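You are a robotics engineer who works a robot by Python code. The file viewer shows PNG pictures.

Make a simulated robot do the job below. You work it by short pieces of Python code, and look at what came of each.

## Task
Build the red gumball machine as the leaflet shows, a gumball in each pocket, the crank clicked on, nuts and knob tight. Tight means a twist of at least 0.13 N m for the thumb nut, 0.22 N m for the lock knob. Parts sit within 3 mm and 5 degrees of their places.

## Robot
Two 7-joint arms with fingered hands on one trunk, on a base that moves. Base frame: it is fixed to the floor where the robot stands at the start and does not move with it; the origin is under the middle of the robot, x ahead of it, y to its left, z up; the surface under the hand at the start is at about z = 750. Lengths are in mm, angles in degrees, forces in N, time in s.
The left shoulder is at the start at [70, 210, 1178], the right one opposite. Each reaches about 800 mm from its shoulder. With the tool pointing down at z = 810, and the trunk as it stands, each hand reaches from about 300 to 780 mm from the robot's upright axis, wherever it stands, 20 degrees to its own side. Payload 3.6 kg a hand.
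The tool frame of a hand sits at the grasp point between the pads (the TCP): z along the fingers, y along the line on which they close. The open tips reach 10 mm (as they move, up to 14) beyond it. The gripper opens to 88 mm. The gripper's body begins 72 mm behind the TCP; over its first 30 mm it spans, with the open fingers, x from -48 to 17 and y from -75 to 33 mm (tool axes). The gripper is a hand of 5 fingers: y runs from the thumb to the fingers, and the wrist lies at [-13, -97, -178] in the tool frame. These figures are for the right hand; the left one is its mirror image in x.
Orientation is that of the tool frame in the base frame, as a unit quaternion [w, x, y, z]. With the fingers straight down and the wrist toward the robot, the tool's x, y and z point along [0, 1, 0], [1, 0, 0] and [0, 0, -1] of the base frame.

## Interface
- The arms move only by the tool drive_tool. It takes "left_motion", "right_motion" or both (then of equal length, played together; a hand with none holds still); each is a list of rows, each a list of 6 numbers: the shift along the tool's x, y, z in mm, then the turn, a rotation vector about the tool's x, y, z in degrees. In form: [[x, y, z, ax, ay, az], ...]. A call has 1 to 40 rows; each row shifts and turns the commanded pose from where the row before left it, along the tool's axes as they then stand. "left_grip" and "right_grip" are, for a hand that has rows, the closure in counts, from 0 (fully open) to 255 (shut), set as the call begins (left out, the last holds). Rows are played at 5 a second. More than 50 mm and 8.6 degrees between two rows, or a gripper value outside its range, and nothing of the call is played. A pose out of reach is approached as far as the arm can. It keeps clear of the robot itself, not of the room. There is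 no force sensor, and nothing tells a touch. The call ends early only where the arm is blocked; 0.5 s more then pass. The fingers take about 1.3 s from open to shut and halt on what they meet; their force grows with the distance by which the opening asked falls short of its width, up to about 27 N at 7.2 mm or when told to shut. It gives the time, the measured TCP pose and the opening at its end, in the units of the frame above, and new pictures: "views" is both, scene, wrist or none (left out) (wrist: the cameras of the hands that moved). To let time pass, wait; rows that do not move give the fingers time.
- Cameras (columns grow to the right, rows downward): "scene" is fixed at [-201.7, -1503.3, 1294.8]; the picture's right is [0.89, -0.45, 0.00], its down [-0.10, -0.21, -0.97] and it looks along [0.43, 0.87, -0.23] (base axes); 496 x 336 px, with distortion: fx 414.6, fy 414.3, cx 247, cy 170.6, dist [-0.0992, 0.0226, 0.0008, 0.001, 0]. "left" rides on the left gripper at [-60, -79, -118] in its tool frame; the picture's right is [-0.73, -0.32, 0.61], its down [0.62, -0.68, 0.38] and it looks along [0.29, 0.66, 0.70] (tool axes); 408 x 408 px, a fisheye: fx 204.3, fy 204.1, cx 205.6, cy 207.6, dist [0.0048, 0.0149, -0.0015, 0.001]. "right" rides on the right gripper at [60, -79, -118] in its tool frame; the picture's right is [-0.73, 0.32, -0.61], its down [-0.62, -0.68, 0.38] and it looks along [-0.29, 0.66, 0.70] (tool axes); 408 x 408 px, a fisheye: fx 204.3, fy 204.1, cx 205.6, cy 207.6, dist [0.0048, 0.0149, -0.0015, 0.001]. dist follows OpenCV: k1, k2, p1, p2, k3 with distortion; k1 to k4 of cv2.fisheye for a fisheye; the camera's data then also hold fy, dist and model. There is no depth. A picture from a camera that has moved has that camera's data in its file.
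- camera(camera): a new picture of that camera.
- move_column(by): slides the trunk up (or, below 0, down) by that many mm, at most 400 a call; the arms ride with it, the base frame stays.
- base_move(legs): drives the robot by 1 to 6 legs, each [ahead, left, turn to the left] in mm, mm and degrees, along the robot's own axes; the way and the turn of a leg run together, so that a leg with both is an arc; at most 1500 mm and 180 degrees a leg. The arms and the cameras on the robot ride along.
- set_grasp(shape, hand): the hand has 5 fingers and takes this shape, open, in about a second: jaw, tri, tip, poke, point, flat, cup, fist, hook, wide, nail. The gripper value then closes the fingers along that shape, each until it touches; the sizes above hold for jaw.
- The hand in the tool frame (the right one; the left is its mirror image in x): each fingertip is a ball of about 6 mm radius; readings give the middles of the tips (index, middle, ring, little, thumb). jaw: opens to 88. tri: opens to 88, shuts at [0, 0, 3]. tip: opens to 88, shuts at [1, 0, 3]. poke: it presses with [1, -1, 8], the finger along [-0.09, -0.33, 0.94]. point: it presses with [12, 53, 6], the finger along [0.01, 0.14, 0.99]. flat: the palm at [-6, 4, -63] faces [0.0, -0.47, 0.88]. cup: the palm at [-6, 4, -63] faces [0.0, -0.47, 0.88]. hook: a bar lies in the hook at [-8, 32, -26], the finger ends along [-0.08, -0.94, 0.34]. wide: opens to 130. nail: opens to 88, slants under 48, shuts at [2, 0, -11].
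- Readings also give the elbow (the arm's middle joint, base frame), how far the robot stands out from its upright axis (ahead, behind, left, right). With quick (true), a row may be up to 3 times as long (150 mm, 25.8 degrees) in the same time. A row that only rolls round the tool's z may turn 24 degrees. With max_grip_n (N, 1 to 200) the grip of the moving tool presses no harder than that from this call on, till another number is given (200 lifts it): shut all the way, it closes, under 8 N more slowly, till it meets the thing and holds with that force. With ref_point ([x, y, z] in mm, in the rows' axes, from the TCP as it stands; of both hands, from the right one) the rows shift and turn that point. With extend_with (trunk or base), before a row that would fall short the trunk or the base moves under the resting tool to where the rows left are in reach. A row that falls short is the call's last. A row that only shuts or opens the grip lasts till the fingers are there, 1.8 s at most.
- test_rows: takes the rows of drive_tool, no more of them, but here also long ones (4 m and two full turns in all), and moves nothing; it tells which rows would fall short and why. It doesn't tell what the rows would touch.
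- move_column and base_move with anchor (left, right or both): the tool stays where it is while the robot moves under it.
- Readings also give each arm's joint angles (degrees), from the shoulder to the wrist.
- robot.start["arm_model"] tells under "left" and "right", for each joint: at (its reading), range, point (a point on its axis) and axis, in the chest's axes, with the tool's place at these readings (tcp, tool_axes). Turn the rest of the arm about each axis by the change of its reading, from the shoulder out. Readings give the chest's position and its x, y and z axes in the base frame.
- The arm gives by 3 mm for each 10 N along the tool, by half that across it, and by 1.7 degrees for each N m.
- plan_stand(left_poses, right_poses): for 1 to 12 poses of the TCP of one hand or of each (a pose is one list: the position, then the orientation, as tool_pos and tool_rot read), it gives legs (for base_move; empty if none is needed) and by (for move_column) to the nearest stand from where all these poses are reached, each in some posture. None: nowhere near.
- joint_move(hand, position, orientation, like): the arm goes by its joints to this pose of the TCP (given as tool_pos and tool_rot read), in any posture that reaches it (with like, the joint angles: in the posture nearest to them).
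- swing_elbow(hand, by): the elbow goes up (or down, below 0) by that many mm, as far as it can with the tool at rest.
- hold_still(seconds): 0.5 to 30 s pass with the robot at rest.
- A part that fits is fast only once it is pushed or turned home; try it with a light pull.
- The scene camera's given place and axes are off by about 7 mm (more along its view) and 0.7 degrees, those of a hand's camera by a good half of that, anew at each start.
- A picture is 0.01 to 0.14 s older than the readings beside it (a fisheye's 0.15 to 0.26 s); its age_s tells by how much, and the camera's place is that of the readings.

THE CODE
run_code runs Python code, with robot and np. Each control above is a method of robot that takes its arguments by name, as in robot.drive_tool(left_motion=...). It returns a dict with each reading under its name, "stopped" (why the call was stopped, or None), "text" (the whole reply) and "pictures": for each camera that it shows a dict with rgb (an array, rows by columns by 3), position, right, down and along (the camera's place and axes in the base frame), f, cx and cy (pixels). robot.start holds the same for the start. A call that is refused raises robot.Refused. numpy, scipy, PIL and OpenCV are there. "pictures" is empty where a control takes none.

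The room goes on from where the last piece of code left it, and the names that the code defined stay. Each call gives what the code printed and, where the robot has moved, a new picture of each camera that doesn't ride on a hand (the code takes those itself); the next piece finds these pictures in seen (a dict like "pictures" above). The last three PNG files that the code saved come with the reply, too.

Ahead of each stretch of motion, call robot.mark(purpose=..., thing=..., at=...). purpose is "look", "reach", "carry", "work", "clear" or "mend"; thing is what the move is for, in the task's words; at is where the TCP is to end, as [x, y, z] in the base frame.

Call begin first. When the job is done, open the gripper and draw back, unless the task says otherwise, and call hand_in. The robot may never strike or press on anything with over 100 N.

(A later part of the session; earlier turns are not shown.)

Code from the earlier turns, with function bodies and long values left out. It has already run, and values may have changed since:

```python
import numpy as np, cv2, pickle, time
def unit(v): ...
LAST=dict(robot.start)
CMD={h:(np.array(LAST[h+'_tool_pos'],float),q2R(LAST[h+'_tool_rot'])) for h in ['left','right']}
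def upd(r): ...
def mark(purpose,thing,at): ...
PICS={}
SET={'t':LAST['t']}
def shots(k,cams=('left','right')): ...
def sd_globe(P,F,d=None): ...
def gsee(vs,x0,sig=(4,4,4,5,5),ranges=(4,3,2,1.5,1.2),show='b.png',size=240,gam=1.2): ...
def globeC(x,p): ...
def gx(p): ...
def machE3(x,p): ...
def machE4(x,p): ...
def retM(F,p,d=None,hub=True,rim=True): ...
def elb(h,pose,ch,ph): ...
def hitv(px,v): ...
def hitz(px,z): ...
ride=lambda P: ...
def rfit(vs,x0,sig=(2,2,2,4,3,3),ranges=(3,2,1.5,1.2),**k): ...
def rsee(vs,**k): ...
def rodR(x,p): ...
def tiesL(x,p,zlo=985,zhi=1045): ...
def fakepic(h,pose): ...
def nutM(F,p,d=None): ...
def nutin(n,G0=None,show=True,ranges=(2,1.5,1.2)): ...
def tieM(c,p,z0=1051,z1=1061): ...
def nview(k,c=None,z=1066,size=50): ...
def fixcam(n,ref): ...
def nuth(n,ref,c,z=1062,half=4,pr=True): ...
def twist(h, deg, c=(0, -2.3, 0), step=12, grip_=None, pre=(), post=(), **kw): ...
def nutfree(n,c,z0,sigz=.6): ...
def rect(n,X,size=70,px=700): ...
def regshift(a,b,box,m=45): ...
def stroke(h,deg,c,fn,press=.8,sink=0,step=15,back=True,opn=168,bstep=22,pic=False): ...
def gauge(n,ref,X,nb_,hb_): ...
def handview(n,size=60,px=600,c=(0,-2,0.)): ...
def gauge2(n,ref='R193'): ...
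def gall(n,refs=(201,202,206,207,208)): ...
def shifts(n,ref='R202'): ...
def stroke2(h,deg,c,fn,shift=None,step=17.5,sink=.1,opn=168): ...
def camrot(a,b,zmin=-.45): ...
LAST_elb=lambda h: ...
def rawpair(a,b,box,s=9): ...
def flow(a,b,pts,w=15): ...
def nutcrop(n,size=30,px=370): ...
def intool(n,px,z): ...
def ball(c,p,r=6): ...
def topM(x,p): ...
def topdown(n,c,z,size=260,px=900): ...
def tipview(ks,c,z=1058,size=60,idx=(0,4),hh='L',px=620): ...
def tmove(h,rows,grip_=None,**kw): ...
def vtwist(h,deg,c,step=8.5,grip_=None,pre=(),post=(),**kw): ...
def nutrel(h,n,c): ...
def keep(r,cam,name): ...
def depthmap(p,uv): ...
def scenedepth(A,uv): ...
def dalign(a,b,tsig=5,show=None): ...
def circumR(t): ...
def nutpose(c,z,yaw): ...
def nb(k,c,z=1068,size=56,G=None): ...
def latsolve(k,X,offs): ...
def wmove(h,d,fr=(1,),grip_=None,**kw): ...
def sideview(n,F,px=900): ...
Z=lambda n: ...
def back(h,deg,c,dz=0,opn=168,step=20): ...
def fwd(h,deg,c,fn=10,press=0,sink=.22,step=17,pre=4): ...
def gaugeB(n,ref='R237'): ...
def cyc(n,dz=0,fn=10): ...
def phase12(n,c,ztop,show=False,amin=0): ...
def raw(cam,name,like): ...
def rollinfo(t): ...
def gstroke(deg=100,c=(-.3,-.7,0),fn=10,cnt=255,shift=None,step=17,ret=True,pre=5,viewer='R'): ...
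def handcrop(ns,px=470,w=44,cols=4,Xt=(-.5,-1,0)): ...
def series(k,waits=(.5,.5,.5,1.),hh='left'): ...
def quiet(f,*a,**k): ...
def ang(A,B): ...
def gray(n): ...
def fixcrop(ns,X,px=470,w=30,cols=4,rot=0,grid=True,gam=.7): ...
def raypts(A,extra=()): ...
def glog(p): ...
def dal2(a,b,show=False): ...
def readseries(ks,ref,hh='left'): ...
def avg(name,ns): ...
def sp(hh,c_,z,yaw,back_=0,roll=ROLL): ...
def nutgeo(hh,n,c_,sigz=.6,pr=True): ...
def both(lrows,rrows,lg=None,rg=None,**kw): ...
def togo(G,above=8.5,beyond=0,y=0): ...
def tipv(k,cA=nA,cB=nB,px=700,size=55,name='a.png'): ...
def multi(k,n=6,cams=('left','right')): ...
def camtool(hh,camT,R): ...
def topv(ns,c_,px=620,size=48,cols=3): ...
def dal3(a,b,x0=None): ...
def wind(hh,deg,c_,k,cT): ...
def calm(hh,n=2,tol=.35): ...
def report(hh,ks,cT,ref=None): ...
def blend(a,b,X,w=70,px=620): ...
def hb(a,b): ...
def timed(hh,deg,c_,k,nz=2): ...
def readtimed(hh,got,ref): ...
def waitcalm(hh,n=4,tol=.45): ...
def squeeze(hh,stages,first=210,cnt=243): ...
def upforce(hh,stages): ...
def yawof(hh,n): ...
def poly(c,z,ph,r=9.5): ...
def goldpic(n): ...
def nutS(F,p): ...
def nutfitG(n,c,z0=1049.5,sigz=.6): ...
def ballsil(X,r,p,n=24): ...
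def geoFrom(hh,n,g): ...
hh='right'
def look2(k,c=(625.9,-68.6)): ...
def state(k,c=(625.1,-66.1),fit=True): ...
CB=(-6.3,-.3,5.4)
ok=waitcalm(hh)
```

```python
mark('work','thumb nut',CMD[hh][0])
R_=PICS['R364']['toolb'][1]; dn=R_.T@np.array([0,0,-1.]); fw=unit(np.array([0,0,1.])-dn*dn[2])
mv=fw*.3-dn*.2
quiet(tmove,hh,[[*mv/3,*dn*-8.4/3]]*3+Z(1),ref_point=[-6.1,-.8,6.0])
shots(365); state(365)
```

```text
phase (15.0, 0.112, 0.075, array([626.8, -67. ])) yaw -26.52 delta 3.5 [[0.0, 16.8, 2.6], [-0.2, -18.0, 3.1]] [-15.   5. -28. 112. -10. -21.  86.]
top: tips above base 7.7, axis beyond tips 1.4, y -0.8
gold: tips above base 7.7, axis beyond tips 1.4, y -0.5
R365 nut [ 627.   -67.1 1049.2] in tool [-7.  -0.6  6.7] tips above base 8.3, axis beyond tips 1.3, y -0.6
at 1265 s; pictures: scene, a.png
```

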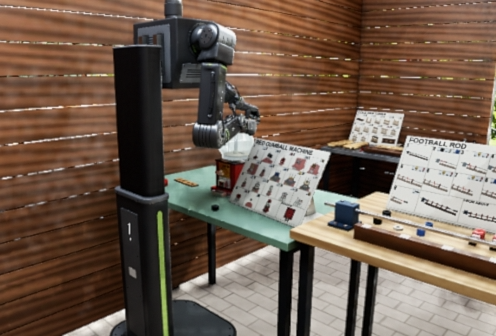

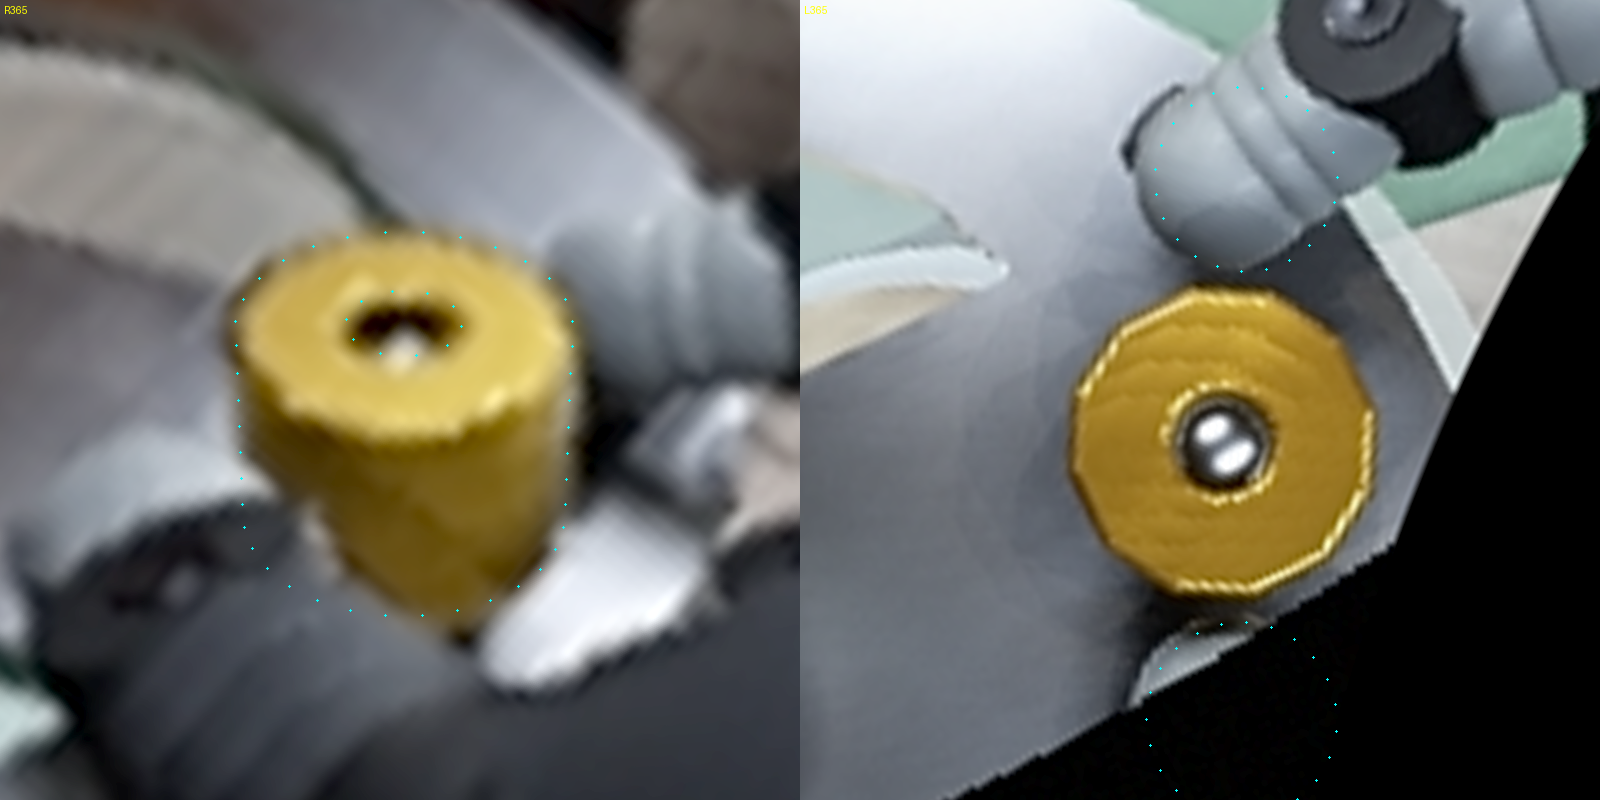

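```python
quiet(tmove,hh,[[*(dn*.5+np.array([0,-.7,0])),0,0,0]]+Z(1))
ok=squeeze(hh,(7,12,18,23),cnt=252); print(ok)
CB=(-6.3,-.3,5.4)
if ok:
    quiet(vtwist,hh,4,CB,1.4); ok=waitcalm(hh); print(ok)
shots(366); state(366,fit=False)
```

```text
gaps [15.9, 16.1] true 17.2
   gaps [8.2, 8.2] true 7.0
False
phase (14.5, 0.114, 0.072, array([626.7, -66.7])) yaw -26.56 delta 3.9 [[1.6, 8.9, 3.3], [0.3, -10.0, 1.4]] [-15.   5. -28. 112. -10. -21.  86.]
top: tips above base 6.2, axis beyond tips 0.7, y 0.2
at 1269 s; pictures: scene, a.png
```

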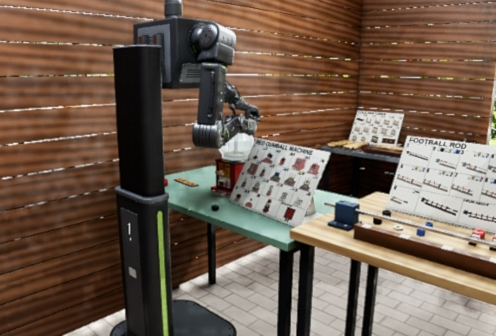

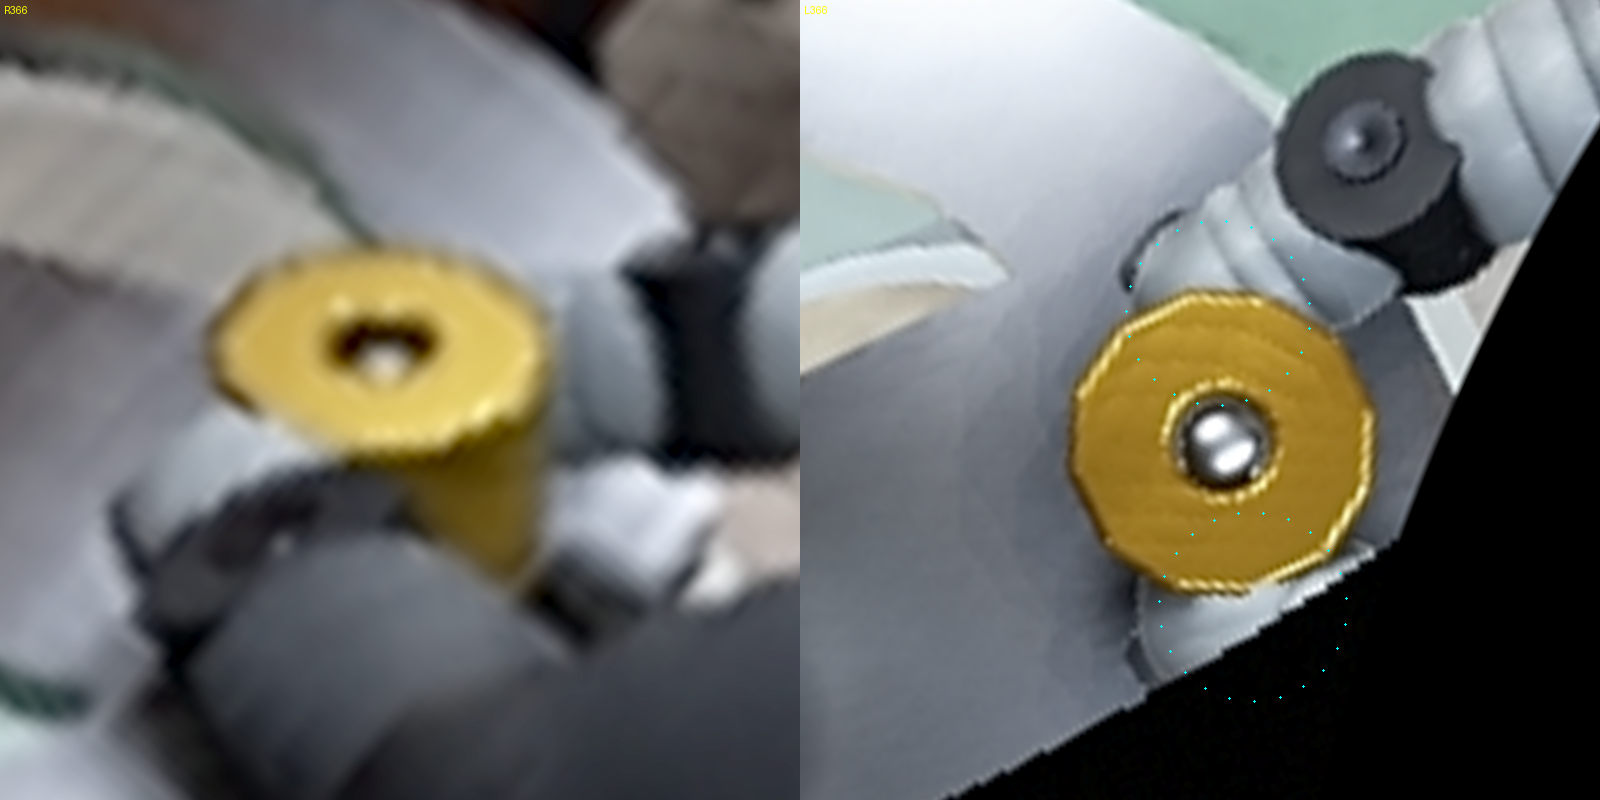

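```python
def calm(hh,n=3,tol=.45):
    g=[LAST[hh+'_finger_gap']]
    for i in range(n):
        upd(robot.hold_still(seconds=.5)); g.append(LAST[hh+'_finger_gap'])
        if abs(g[-1]-g[-2])<tol: break
    SET['t']=LAST['t']; t=np.array(LAST[hh+'_fingertips']); tg=np.linalg.norm(t[0]-t[4])-12; print('   gaps',g,'true %.1f'%tg,t[[0,4]].tolist()); return abs(g[-1]-g[-2])<tol and tg>4.5
quiet(vtwist,hh,4,CB,1.4); ok=calm(hh,2); print(ok)
if not ok: quiet(tmove,hh,Z(1),190)
shots(367); state(367,fit=False); print(dal3('R366','R367').round(2))
```

```text
gaps [7.7, 7.7] true 7.0 [[1.6, 8.9, 3.3], [0.3, -10.0, 1.4]]
True
phase (14.9, 0.081, 0.08, array([626.6, -66.6])) yaw -30.51 delta -0.4 [[1.6, 8.9, 3.3], [0.3, -10.0, 1.4]] [-18.  -0. -26. 112. -15. -21.  86.]
top: tips above base 7.3, axis beyond tips 1.0, y -0.4
[-0.09  0.13  0.06  0.29  0.11  0.15]
at 1271 s; pictures: scene, a.png
```

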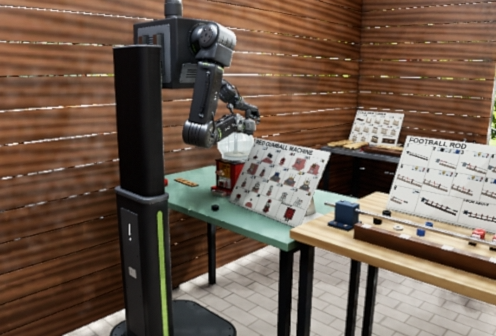

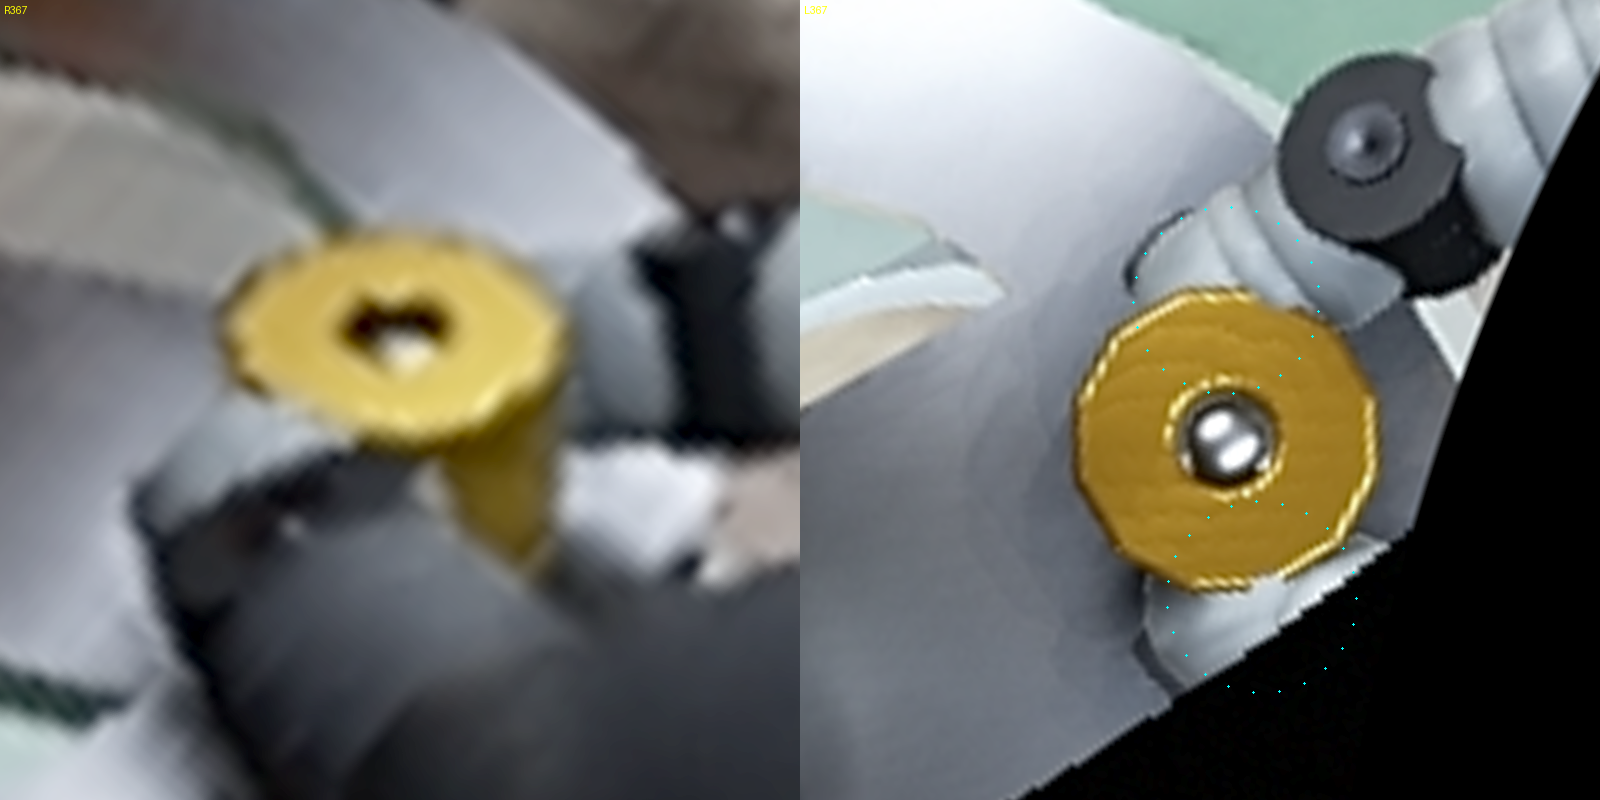

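```python
quiet(vtwist,hh,4.5,CB,1.5); ok=calm(hh,2); print(ok)
shots(368); state(368,fit=False); print(dal3('R367','R368').round(2))
import shutil; shutil.copy('a.png','b.png')
quiet(tmove,hh,Z(1),190)
shots(369); readseries(['368'],'369',hh); state(369)
```

```text
gaps [7.8, 7.8] true 8.0 [[1.3, 10.4, 4.0], [0.1, -9.5, 2.7]]
True
phase (14.9, 0.095, 0.08, array([627.1, -66.7])) yaw -34.98 delta -4.9 [[1.3, 10.4, 4.0], [0.1, -9.5, 2.7]] [-20.  -5. -25. 112. -26. -20.  92.]
top: tips above base 6.6, axis beyond tips 2.0, y 0.1
[ 0.06  0.2   0.02 -0.66 -0.36 -0.33]
368 t -1.0 yaw -0.008(0.002) other 0.000 -> -0.005 Nm rot tool [-0.    0.06] TCP [-0.04 -0.14 -0.41] other [ 0.04 -0.02 -0.48] | nut [3.2 0.3] R 10.3 V -55 thumb 18
phase (15.3, 0.122, 0.057, array([627.4, -66.5])) yaw -34.99 delta -5.3 [[-0.6, 17.9, 2.8], [0.1, -16.9, 2.4]] [-20.  -5. -25. 112. -26. -20.  92.]
top: tips above base 6.5, axis beyond tips 1.9, y 0.1
gold: tips above base 6.5, axis beyond tips 1.3, y 0.2
R369 nut [ 627.5  -67.1 1049.3] in tool [-5.7  0.5  6.4] tips above base 7.0, axis beyond tips 1.5, y 0.5
at 1276 s; pictures: scene, b.png, a.png
```

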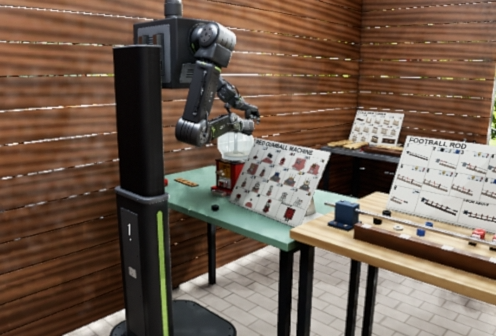

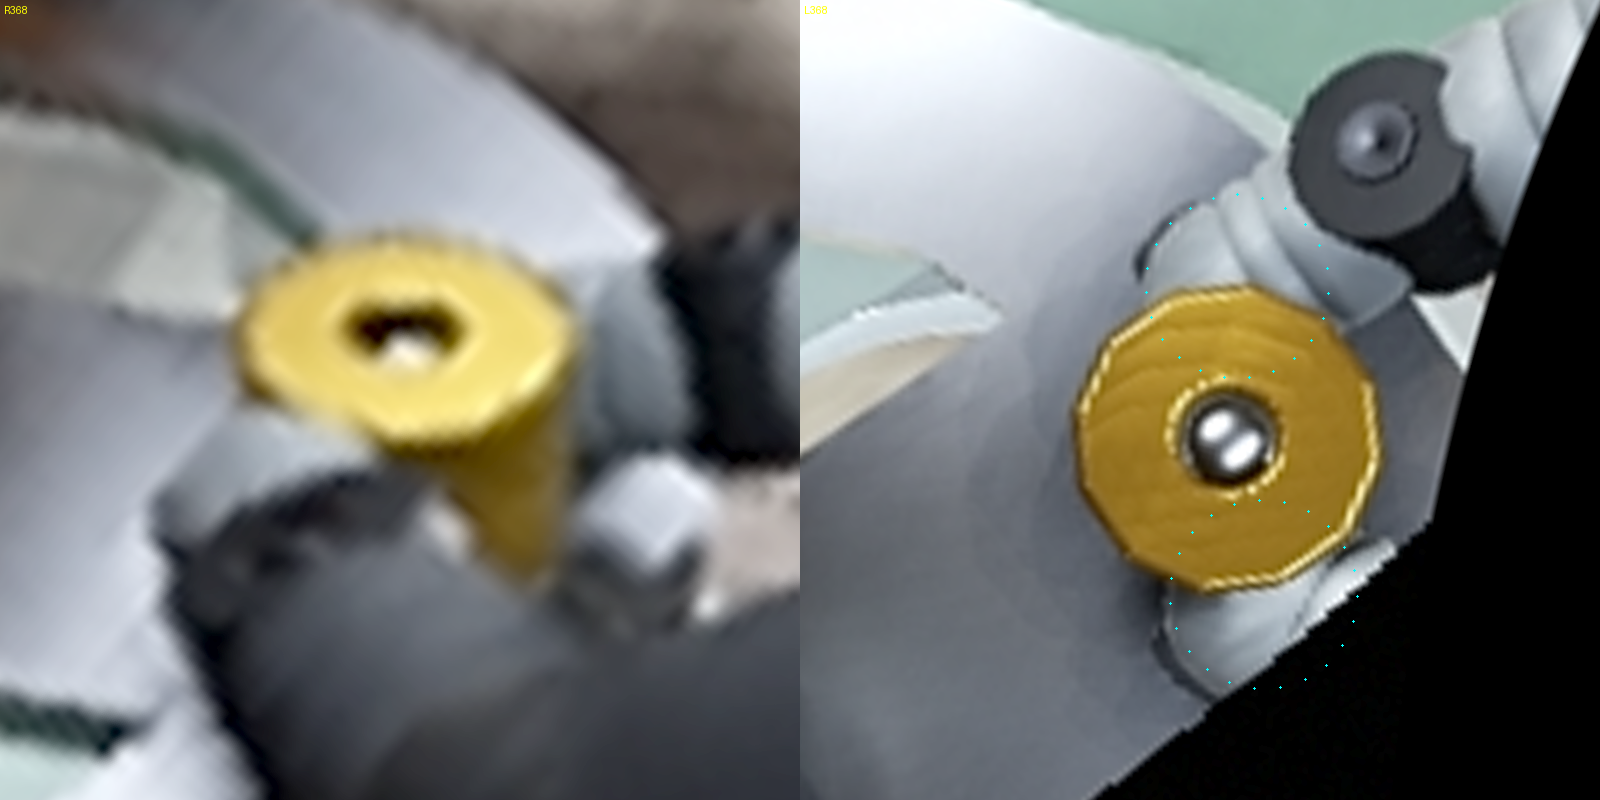

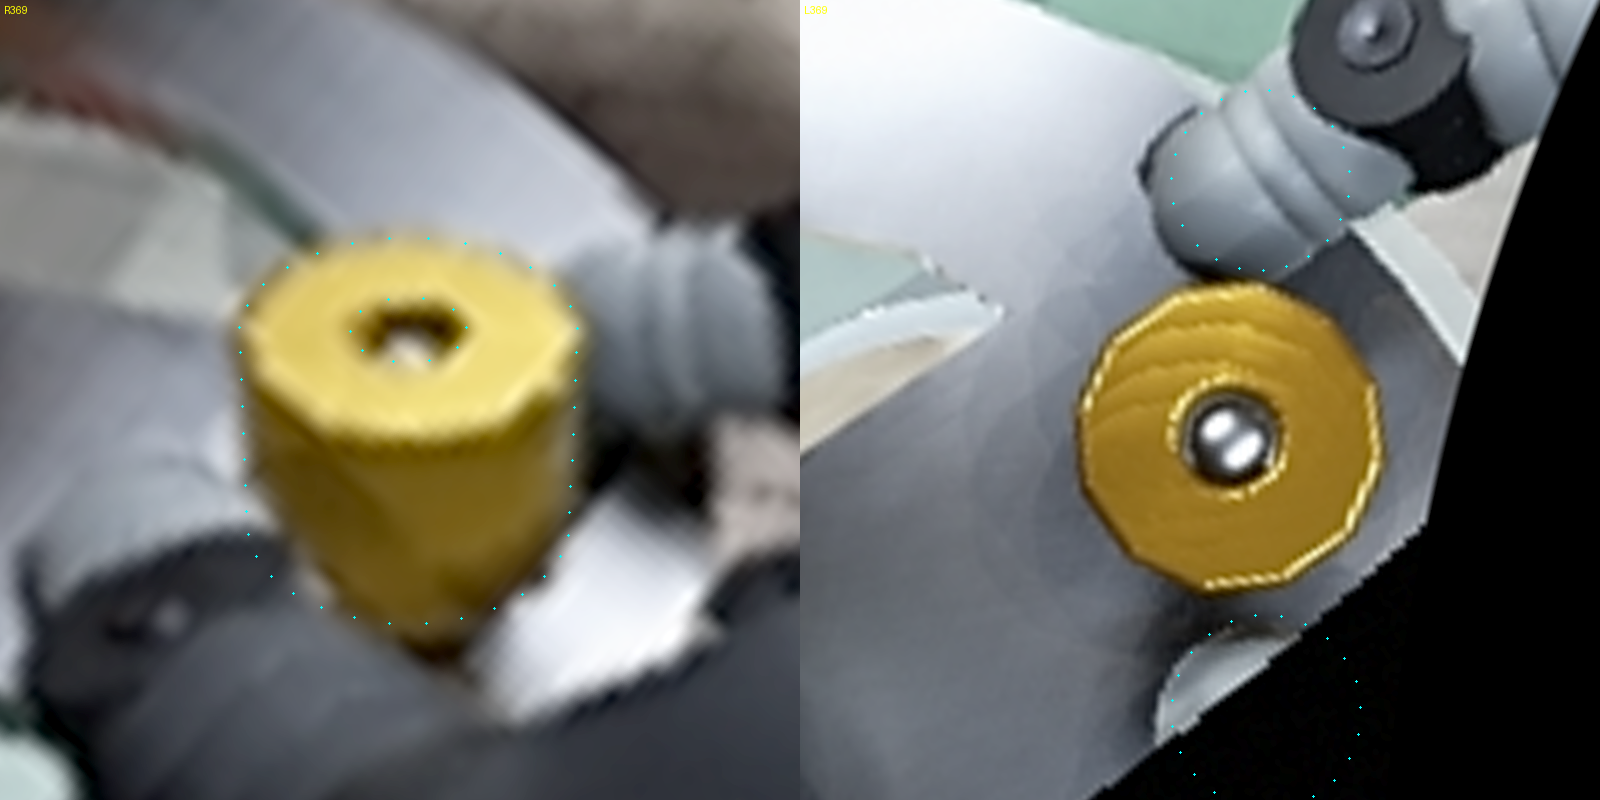

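```python
readseries(['348'],'349','left'); readseries(['363'],'364','right'); readseries(['354'],'355','right')
for k in (346,347,348,349): nutgeo('left','L%d'%k,(628.3,31.3))
for a,b in (('L346','L347'),('L347','L348'),('R358','R359'),('R364','R365')): print(a,b,dal3(a,b).round(2))
handcrop(['R352','R353','R354','R358','R361','R363','R366','R368'],px=450,w=30,cols=4,Xt=(.5,-1,2)).save('a.png')
```

```text
348 t -1.0 yaw 0.249(0.003) other -0.005 -> 0.150 Nm rot tool [-0.26  0.03] TCP [0.22 0.19 0.53] other [-0.08  0.04  0.12] | nut [-4.9 -0.9] R 12.2 V 58 thumb -15
363 t -1.0 yaw 0.205(0.003) other 0.000 -> 0.120 Nm rot tool [ 0.18 -0.03] TCP [ 0.37 -1.11  0.55] other [ 0.22 -0.48  0.45] | nut [5.3 0.2] R 12.9 V -61 thumb 23
354 t -1.0 yaw 0.029(0.003) other 0.003 -> 0.015 Nm rot tool [0.01 0.04] TCP [ 0.11  0.08 -1.64] other [-0.31  0.19 -0.75] | nut [ 5.4 -1.4] R 12.4 V -58 thumb 21
L346 nut [ 627.9   31.5 1049.5] in tool [ 6.1 -0.4  5.5] tips above base 7.1, axis beyond tips 0.6, y -0.4
L347 nut [ 629.3   30.7 1049.4] in tool [6.5 0.9 6.2] tips above base 7.8, axis beyond tips 1.1, y 0.9
L348 nut [ 628.3   31.2 1049.3] in tool [ 5.9 -0.1  5.2] tips above base 6.9, axis beyond tips 0.3, y -0.1
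L349 nut [ 628.5   31.  1049.4] in tool [6.1 0.2 5.7] tips above base 7.1, axis beyond tips 0.7, y 0.2
L346 L347 [ 0.33 -0.28 -0.03 -0.62 -0.43  0.03]
L347 L348 [-0.09 -0.11  0.43 -0.52  1.01  0.32]
R358 R359 [-0.07  0.11  0.3  -0.35 -0.48  0.51]
R364 R365 [-0.01 -0.39 -0.18 -0.52  0.49  0.01]
at 1276 s; pictures: a.png
```

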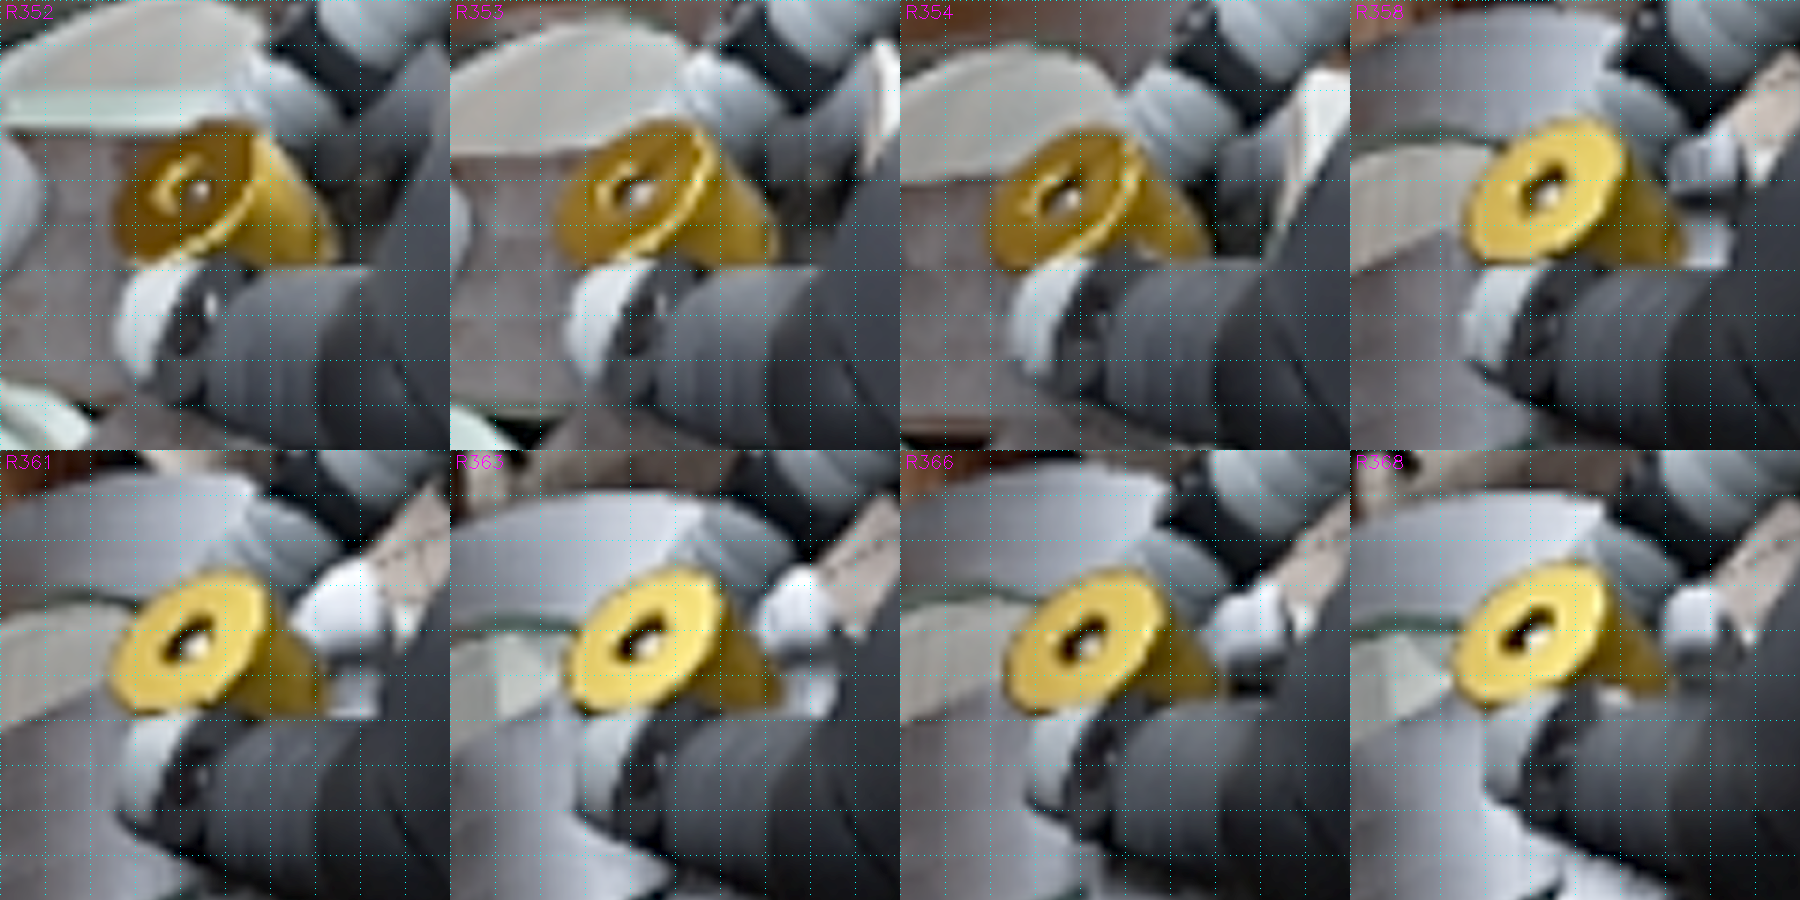

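```python
R_=PICS['R369']['toolb'][1]; dn=R_.T@np.array([0,0,-1.]); fw=unit(np.array([0,0,1.])-dn*dn[2])
mv=fw*.8-dn*.1+np.array([0,.4,0])
quiet(tmove,hh,[[*mv/3,*dn*-9.3/3]]*3+Z(1),ref_point=[-5.8,.2,6.3])
shots(370); state(370)
```

```text
phase (15.8, 0.148, 0.067, array([627.5, -66.6])) yaw -25.49 delta 3.7 [[-0.6, 17.9, 2.8], [0.1, -16.9, 2.4]] [-13.   8. -30. 112. -13. -22.  93.]
top: tips above base 7.6, axis beyond tips 1.3, y -0.3
gold: tips above base 7.5, axis beyond tips 1.0, y 0.5
R370 nut [ 628.   -66.8 1049.5] in tool [-6.5  0.3  6.5] tips above base 7.8, axis beyond tips 1.3, y 0.3
at 1277 s; pictures: scene, a.png
```

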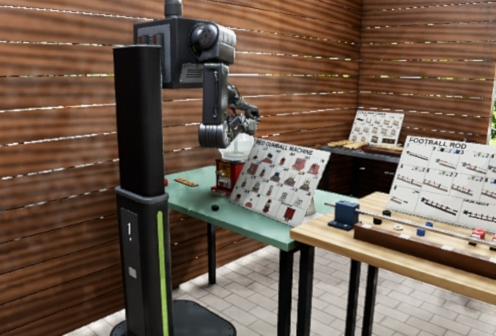

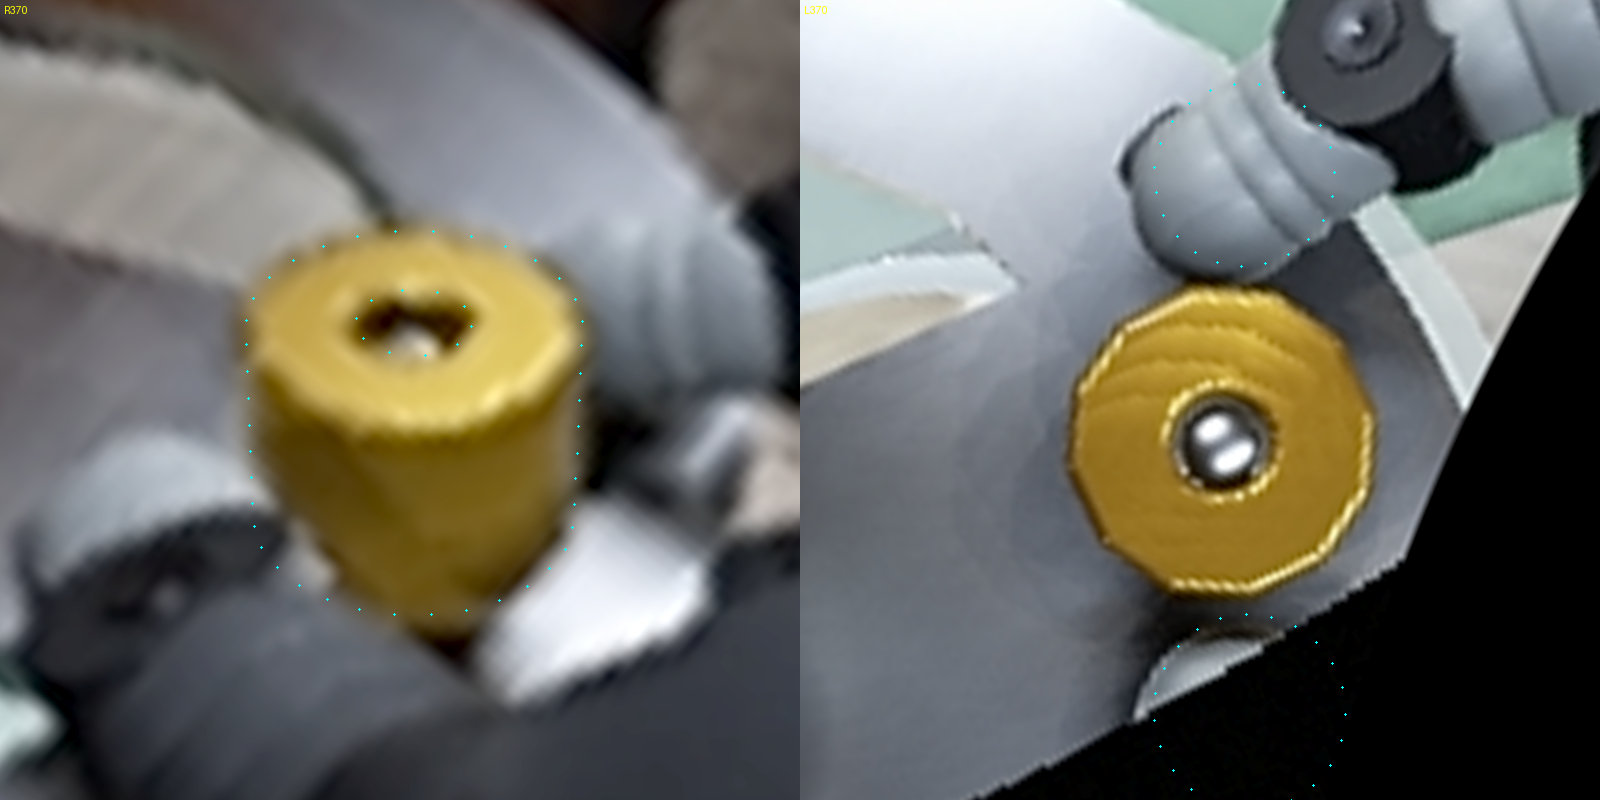

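```python
ok=squeeze(hh,(7,12,18),cnt=248); print(ok)
CB=(-6.4,0,5.6)
if ok:
    quiet(vtwist,hh,5,CB,1.3); ok=waitcalm(hh); print(ok)
shots(371); state(371,fit=False)
```

```text
gaps [17.5, 17.5] true 14.3
   gaps [15.6, 15.6] true 12.6
   gaps [14.3, 13.6, 13.6] true 11.8
   gaps [12.7, 12.4] true 12.3
True
   gaps [12.4, 12.4] true 12.3
True
phase (14.9, 0.106, 0.072, array([627.8, -66.7])) yaw -30.51 delta -0.4 [[0.2, 12.0, 3.4], [-0.6, -12.2, 1.7]] [-16.   2. -27. 112. -19. -22.  92.]
top: tips above base 7.0, axis beyond tips 1.3, y 0.6
at 1285 s; pictures: scene, a.png
```

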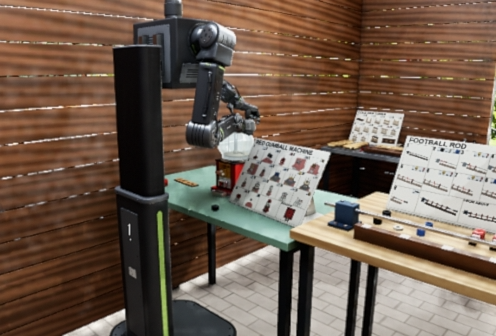

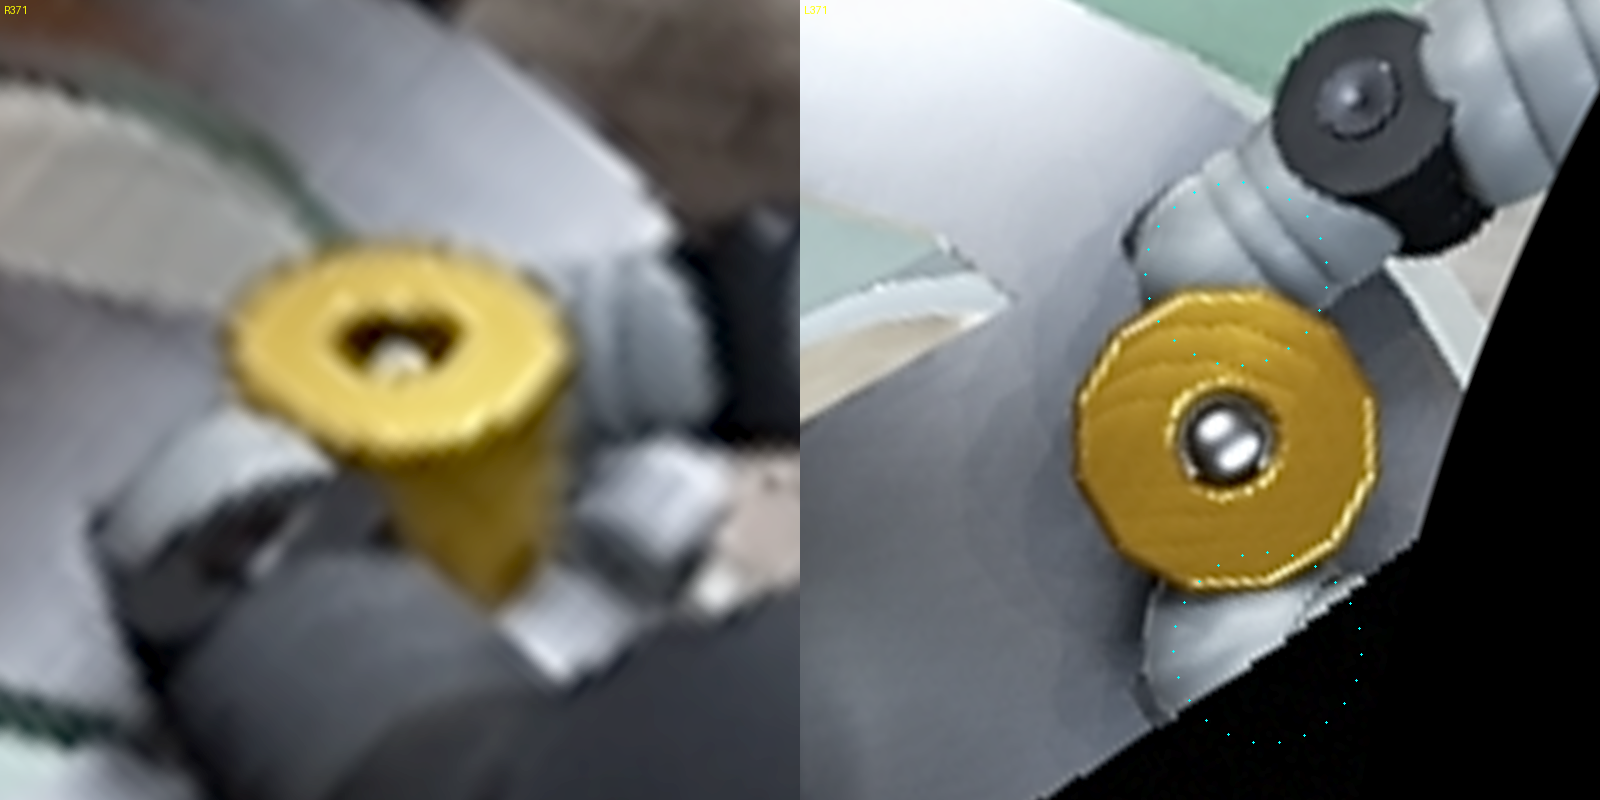

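```python
ok=upforce(hh,(23,)); print(ok)
dn=CMD[hh][1].T@np.array([0,0,-1.]); fw=unit(np.array([0,0,1.])-dn*dn[2])
if ok:
    quiet(tmove,hh,[[*(fw*.1),*(dn*4/3)]]*3,ref_point=list(CB)); ok=waitcalm(hh); print(ok)
shots(372); state(372,fit=False); print(dal3('R371','R372').round(2))
```

```text
gaps [12.3, 12.0] true 12.3
True
   gaps [11.9, 11.8] true 11.4
True
phase (17.3, 0.048, 0.09, array([627.7, -66.8])) yaw -34.29 delta -6.6 [[0.2, 12.0, 3.4], [0.3, -11.4, 2.4]] [-19.  -2. -27. 112. -27. -22.  96.]
top: tips above base 6.4, axis beyond tips 0.4, y 0.6
[-0.19  0.08  0.22 -0.37 -0.37  0.24]
at 1288 s; pictures: scene, a.png
```

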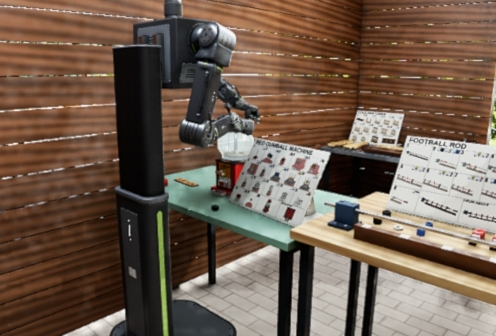

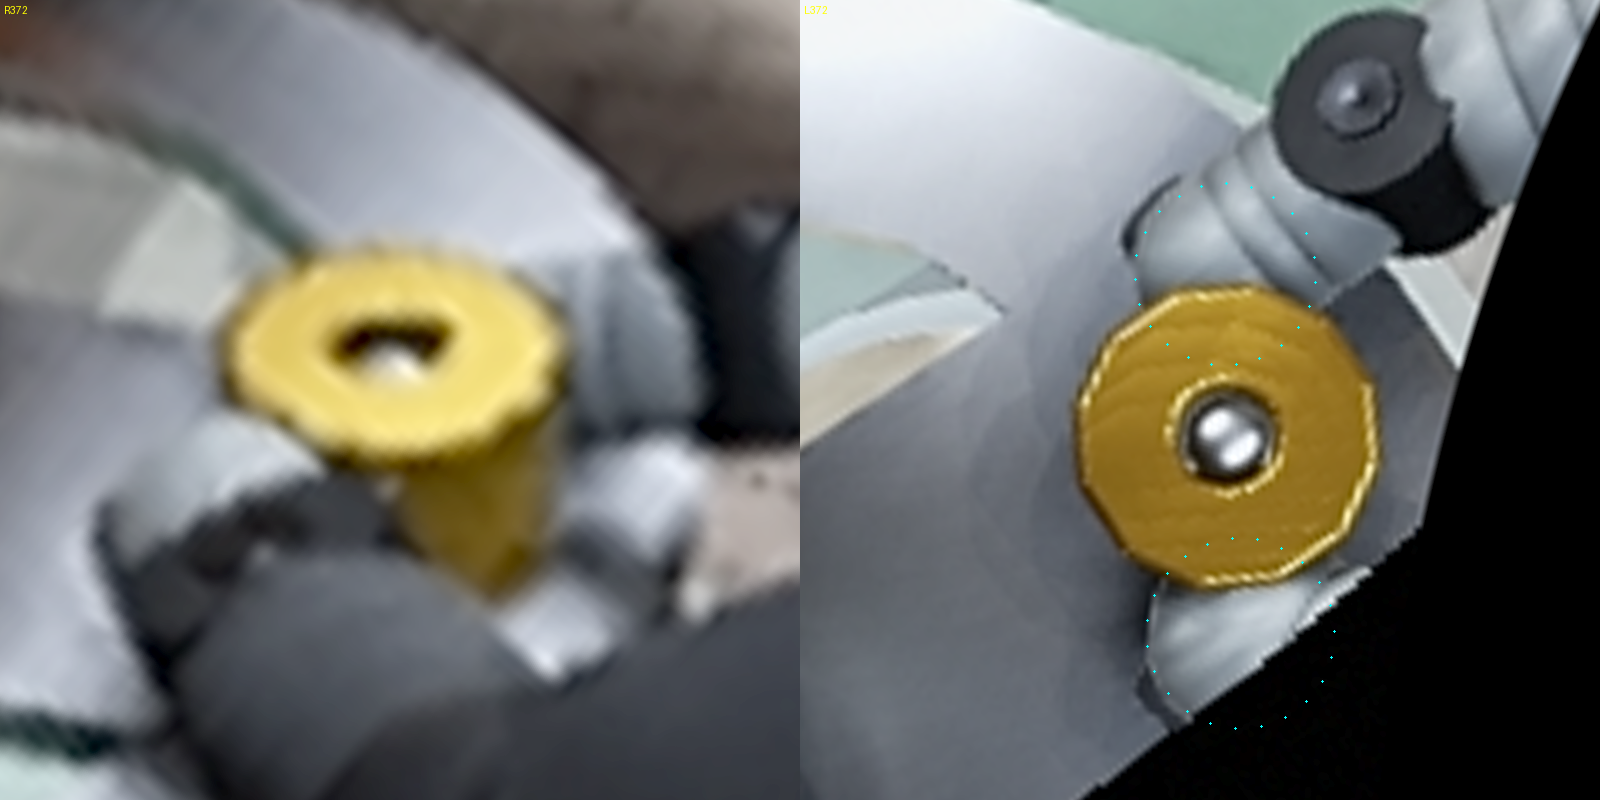

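```python
quiet(tmove,hh,[[*(fw*.1),*(dn*1.1)]]*3,ref_point=list(CB)); ok=waitcalm(hh,2); print(ok)
shots(373); state(373,fit=False); print(dal3('R372','R373').round(2))
shutil.copy('a.png','b.png')
quiet(tmove,hh,Z(1),190)
shots(374); readseries(['373'],'374',hh); state(374)
```

```text
gaps [11.4, 11.4] true 12.2
True
phase (17.0, 0.06, 0.127, array([626.9, -66.9])) yaw -37.77 delta -9.8 [[-0.8, 12.8, 2.7], [0.3, -11.4, 2.4]] [-20.  -5. -26. 112. -37. -21. 104.]
top: tips above base 7.0, axis beyond tips 0.4, y 0.7
[ 0.09 -0.3  -0.19 -0.22 -0.4   0.08]
373 t -1.0 yaw 0.298(0.003) other -0.003 -> 0.177 Nm rot tool [ 0.29 -0.  ] TCP [ 0.13 -0.23 -0.53] other [ 0.03  0.05 -0.1 ] | nut [7.1 1. ] R 14.2 V -68 thumb 29
phase (1.5, 0.025, 0.274, array([625.1, -66.1])) yaw -38.20 delta 5.3 [[0.0, 16.7, 3.7], [0.2, -16.9, 1.7]] [-20.  -6. -26. 111. -38. -21. 104.]
top: tips above base 7.5, axis beyond tips 0.0, y -1.3
gold: tips above base 7.2, axis beyond tips 0.0, y 0.4
R374 nut [ 627.1  -67.  1049.6] in tool [-6.7  0.9  5.7] tips above base 7.7, axis beyond tips 0.5, y 0.9
at 1292 s; pictures: scene, b.png, a.png
```

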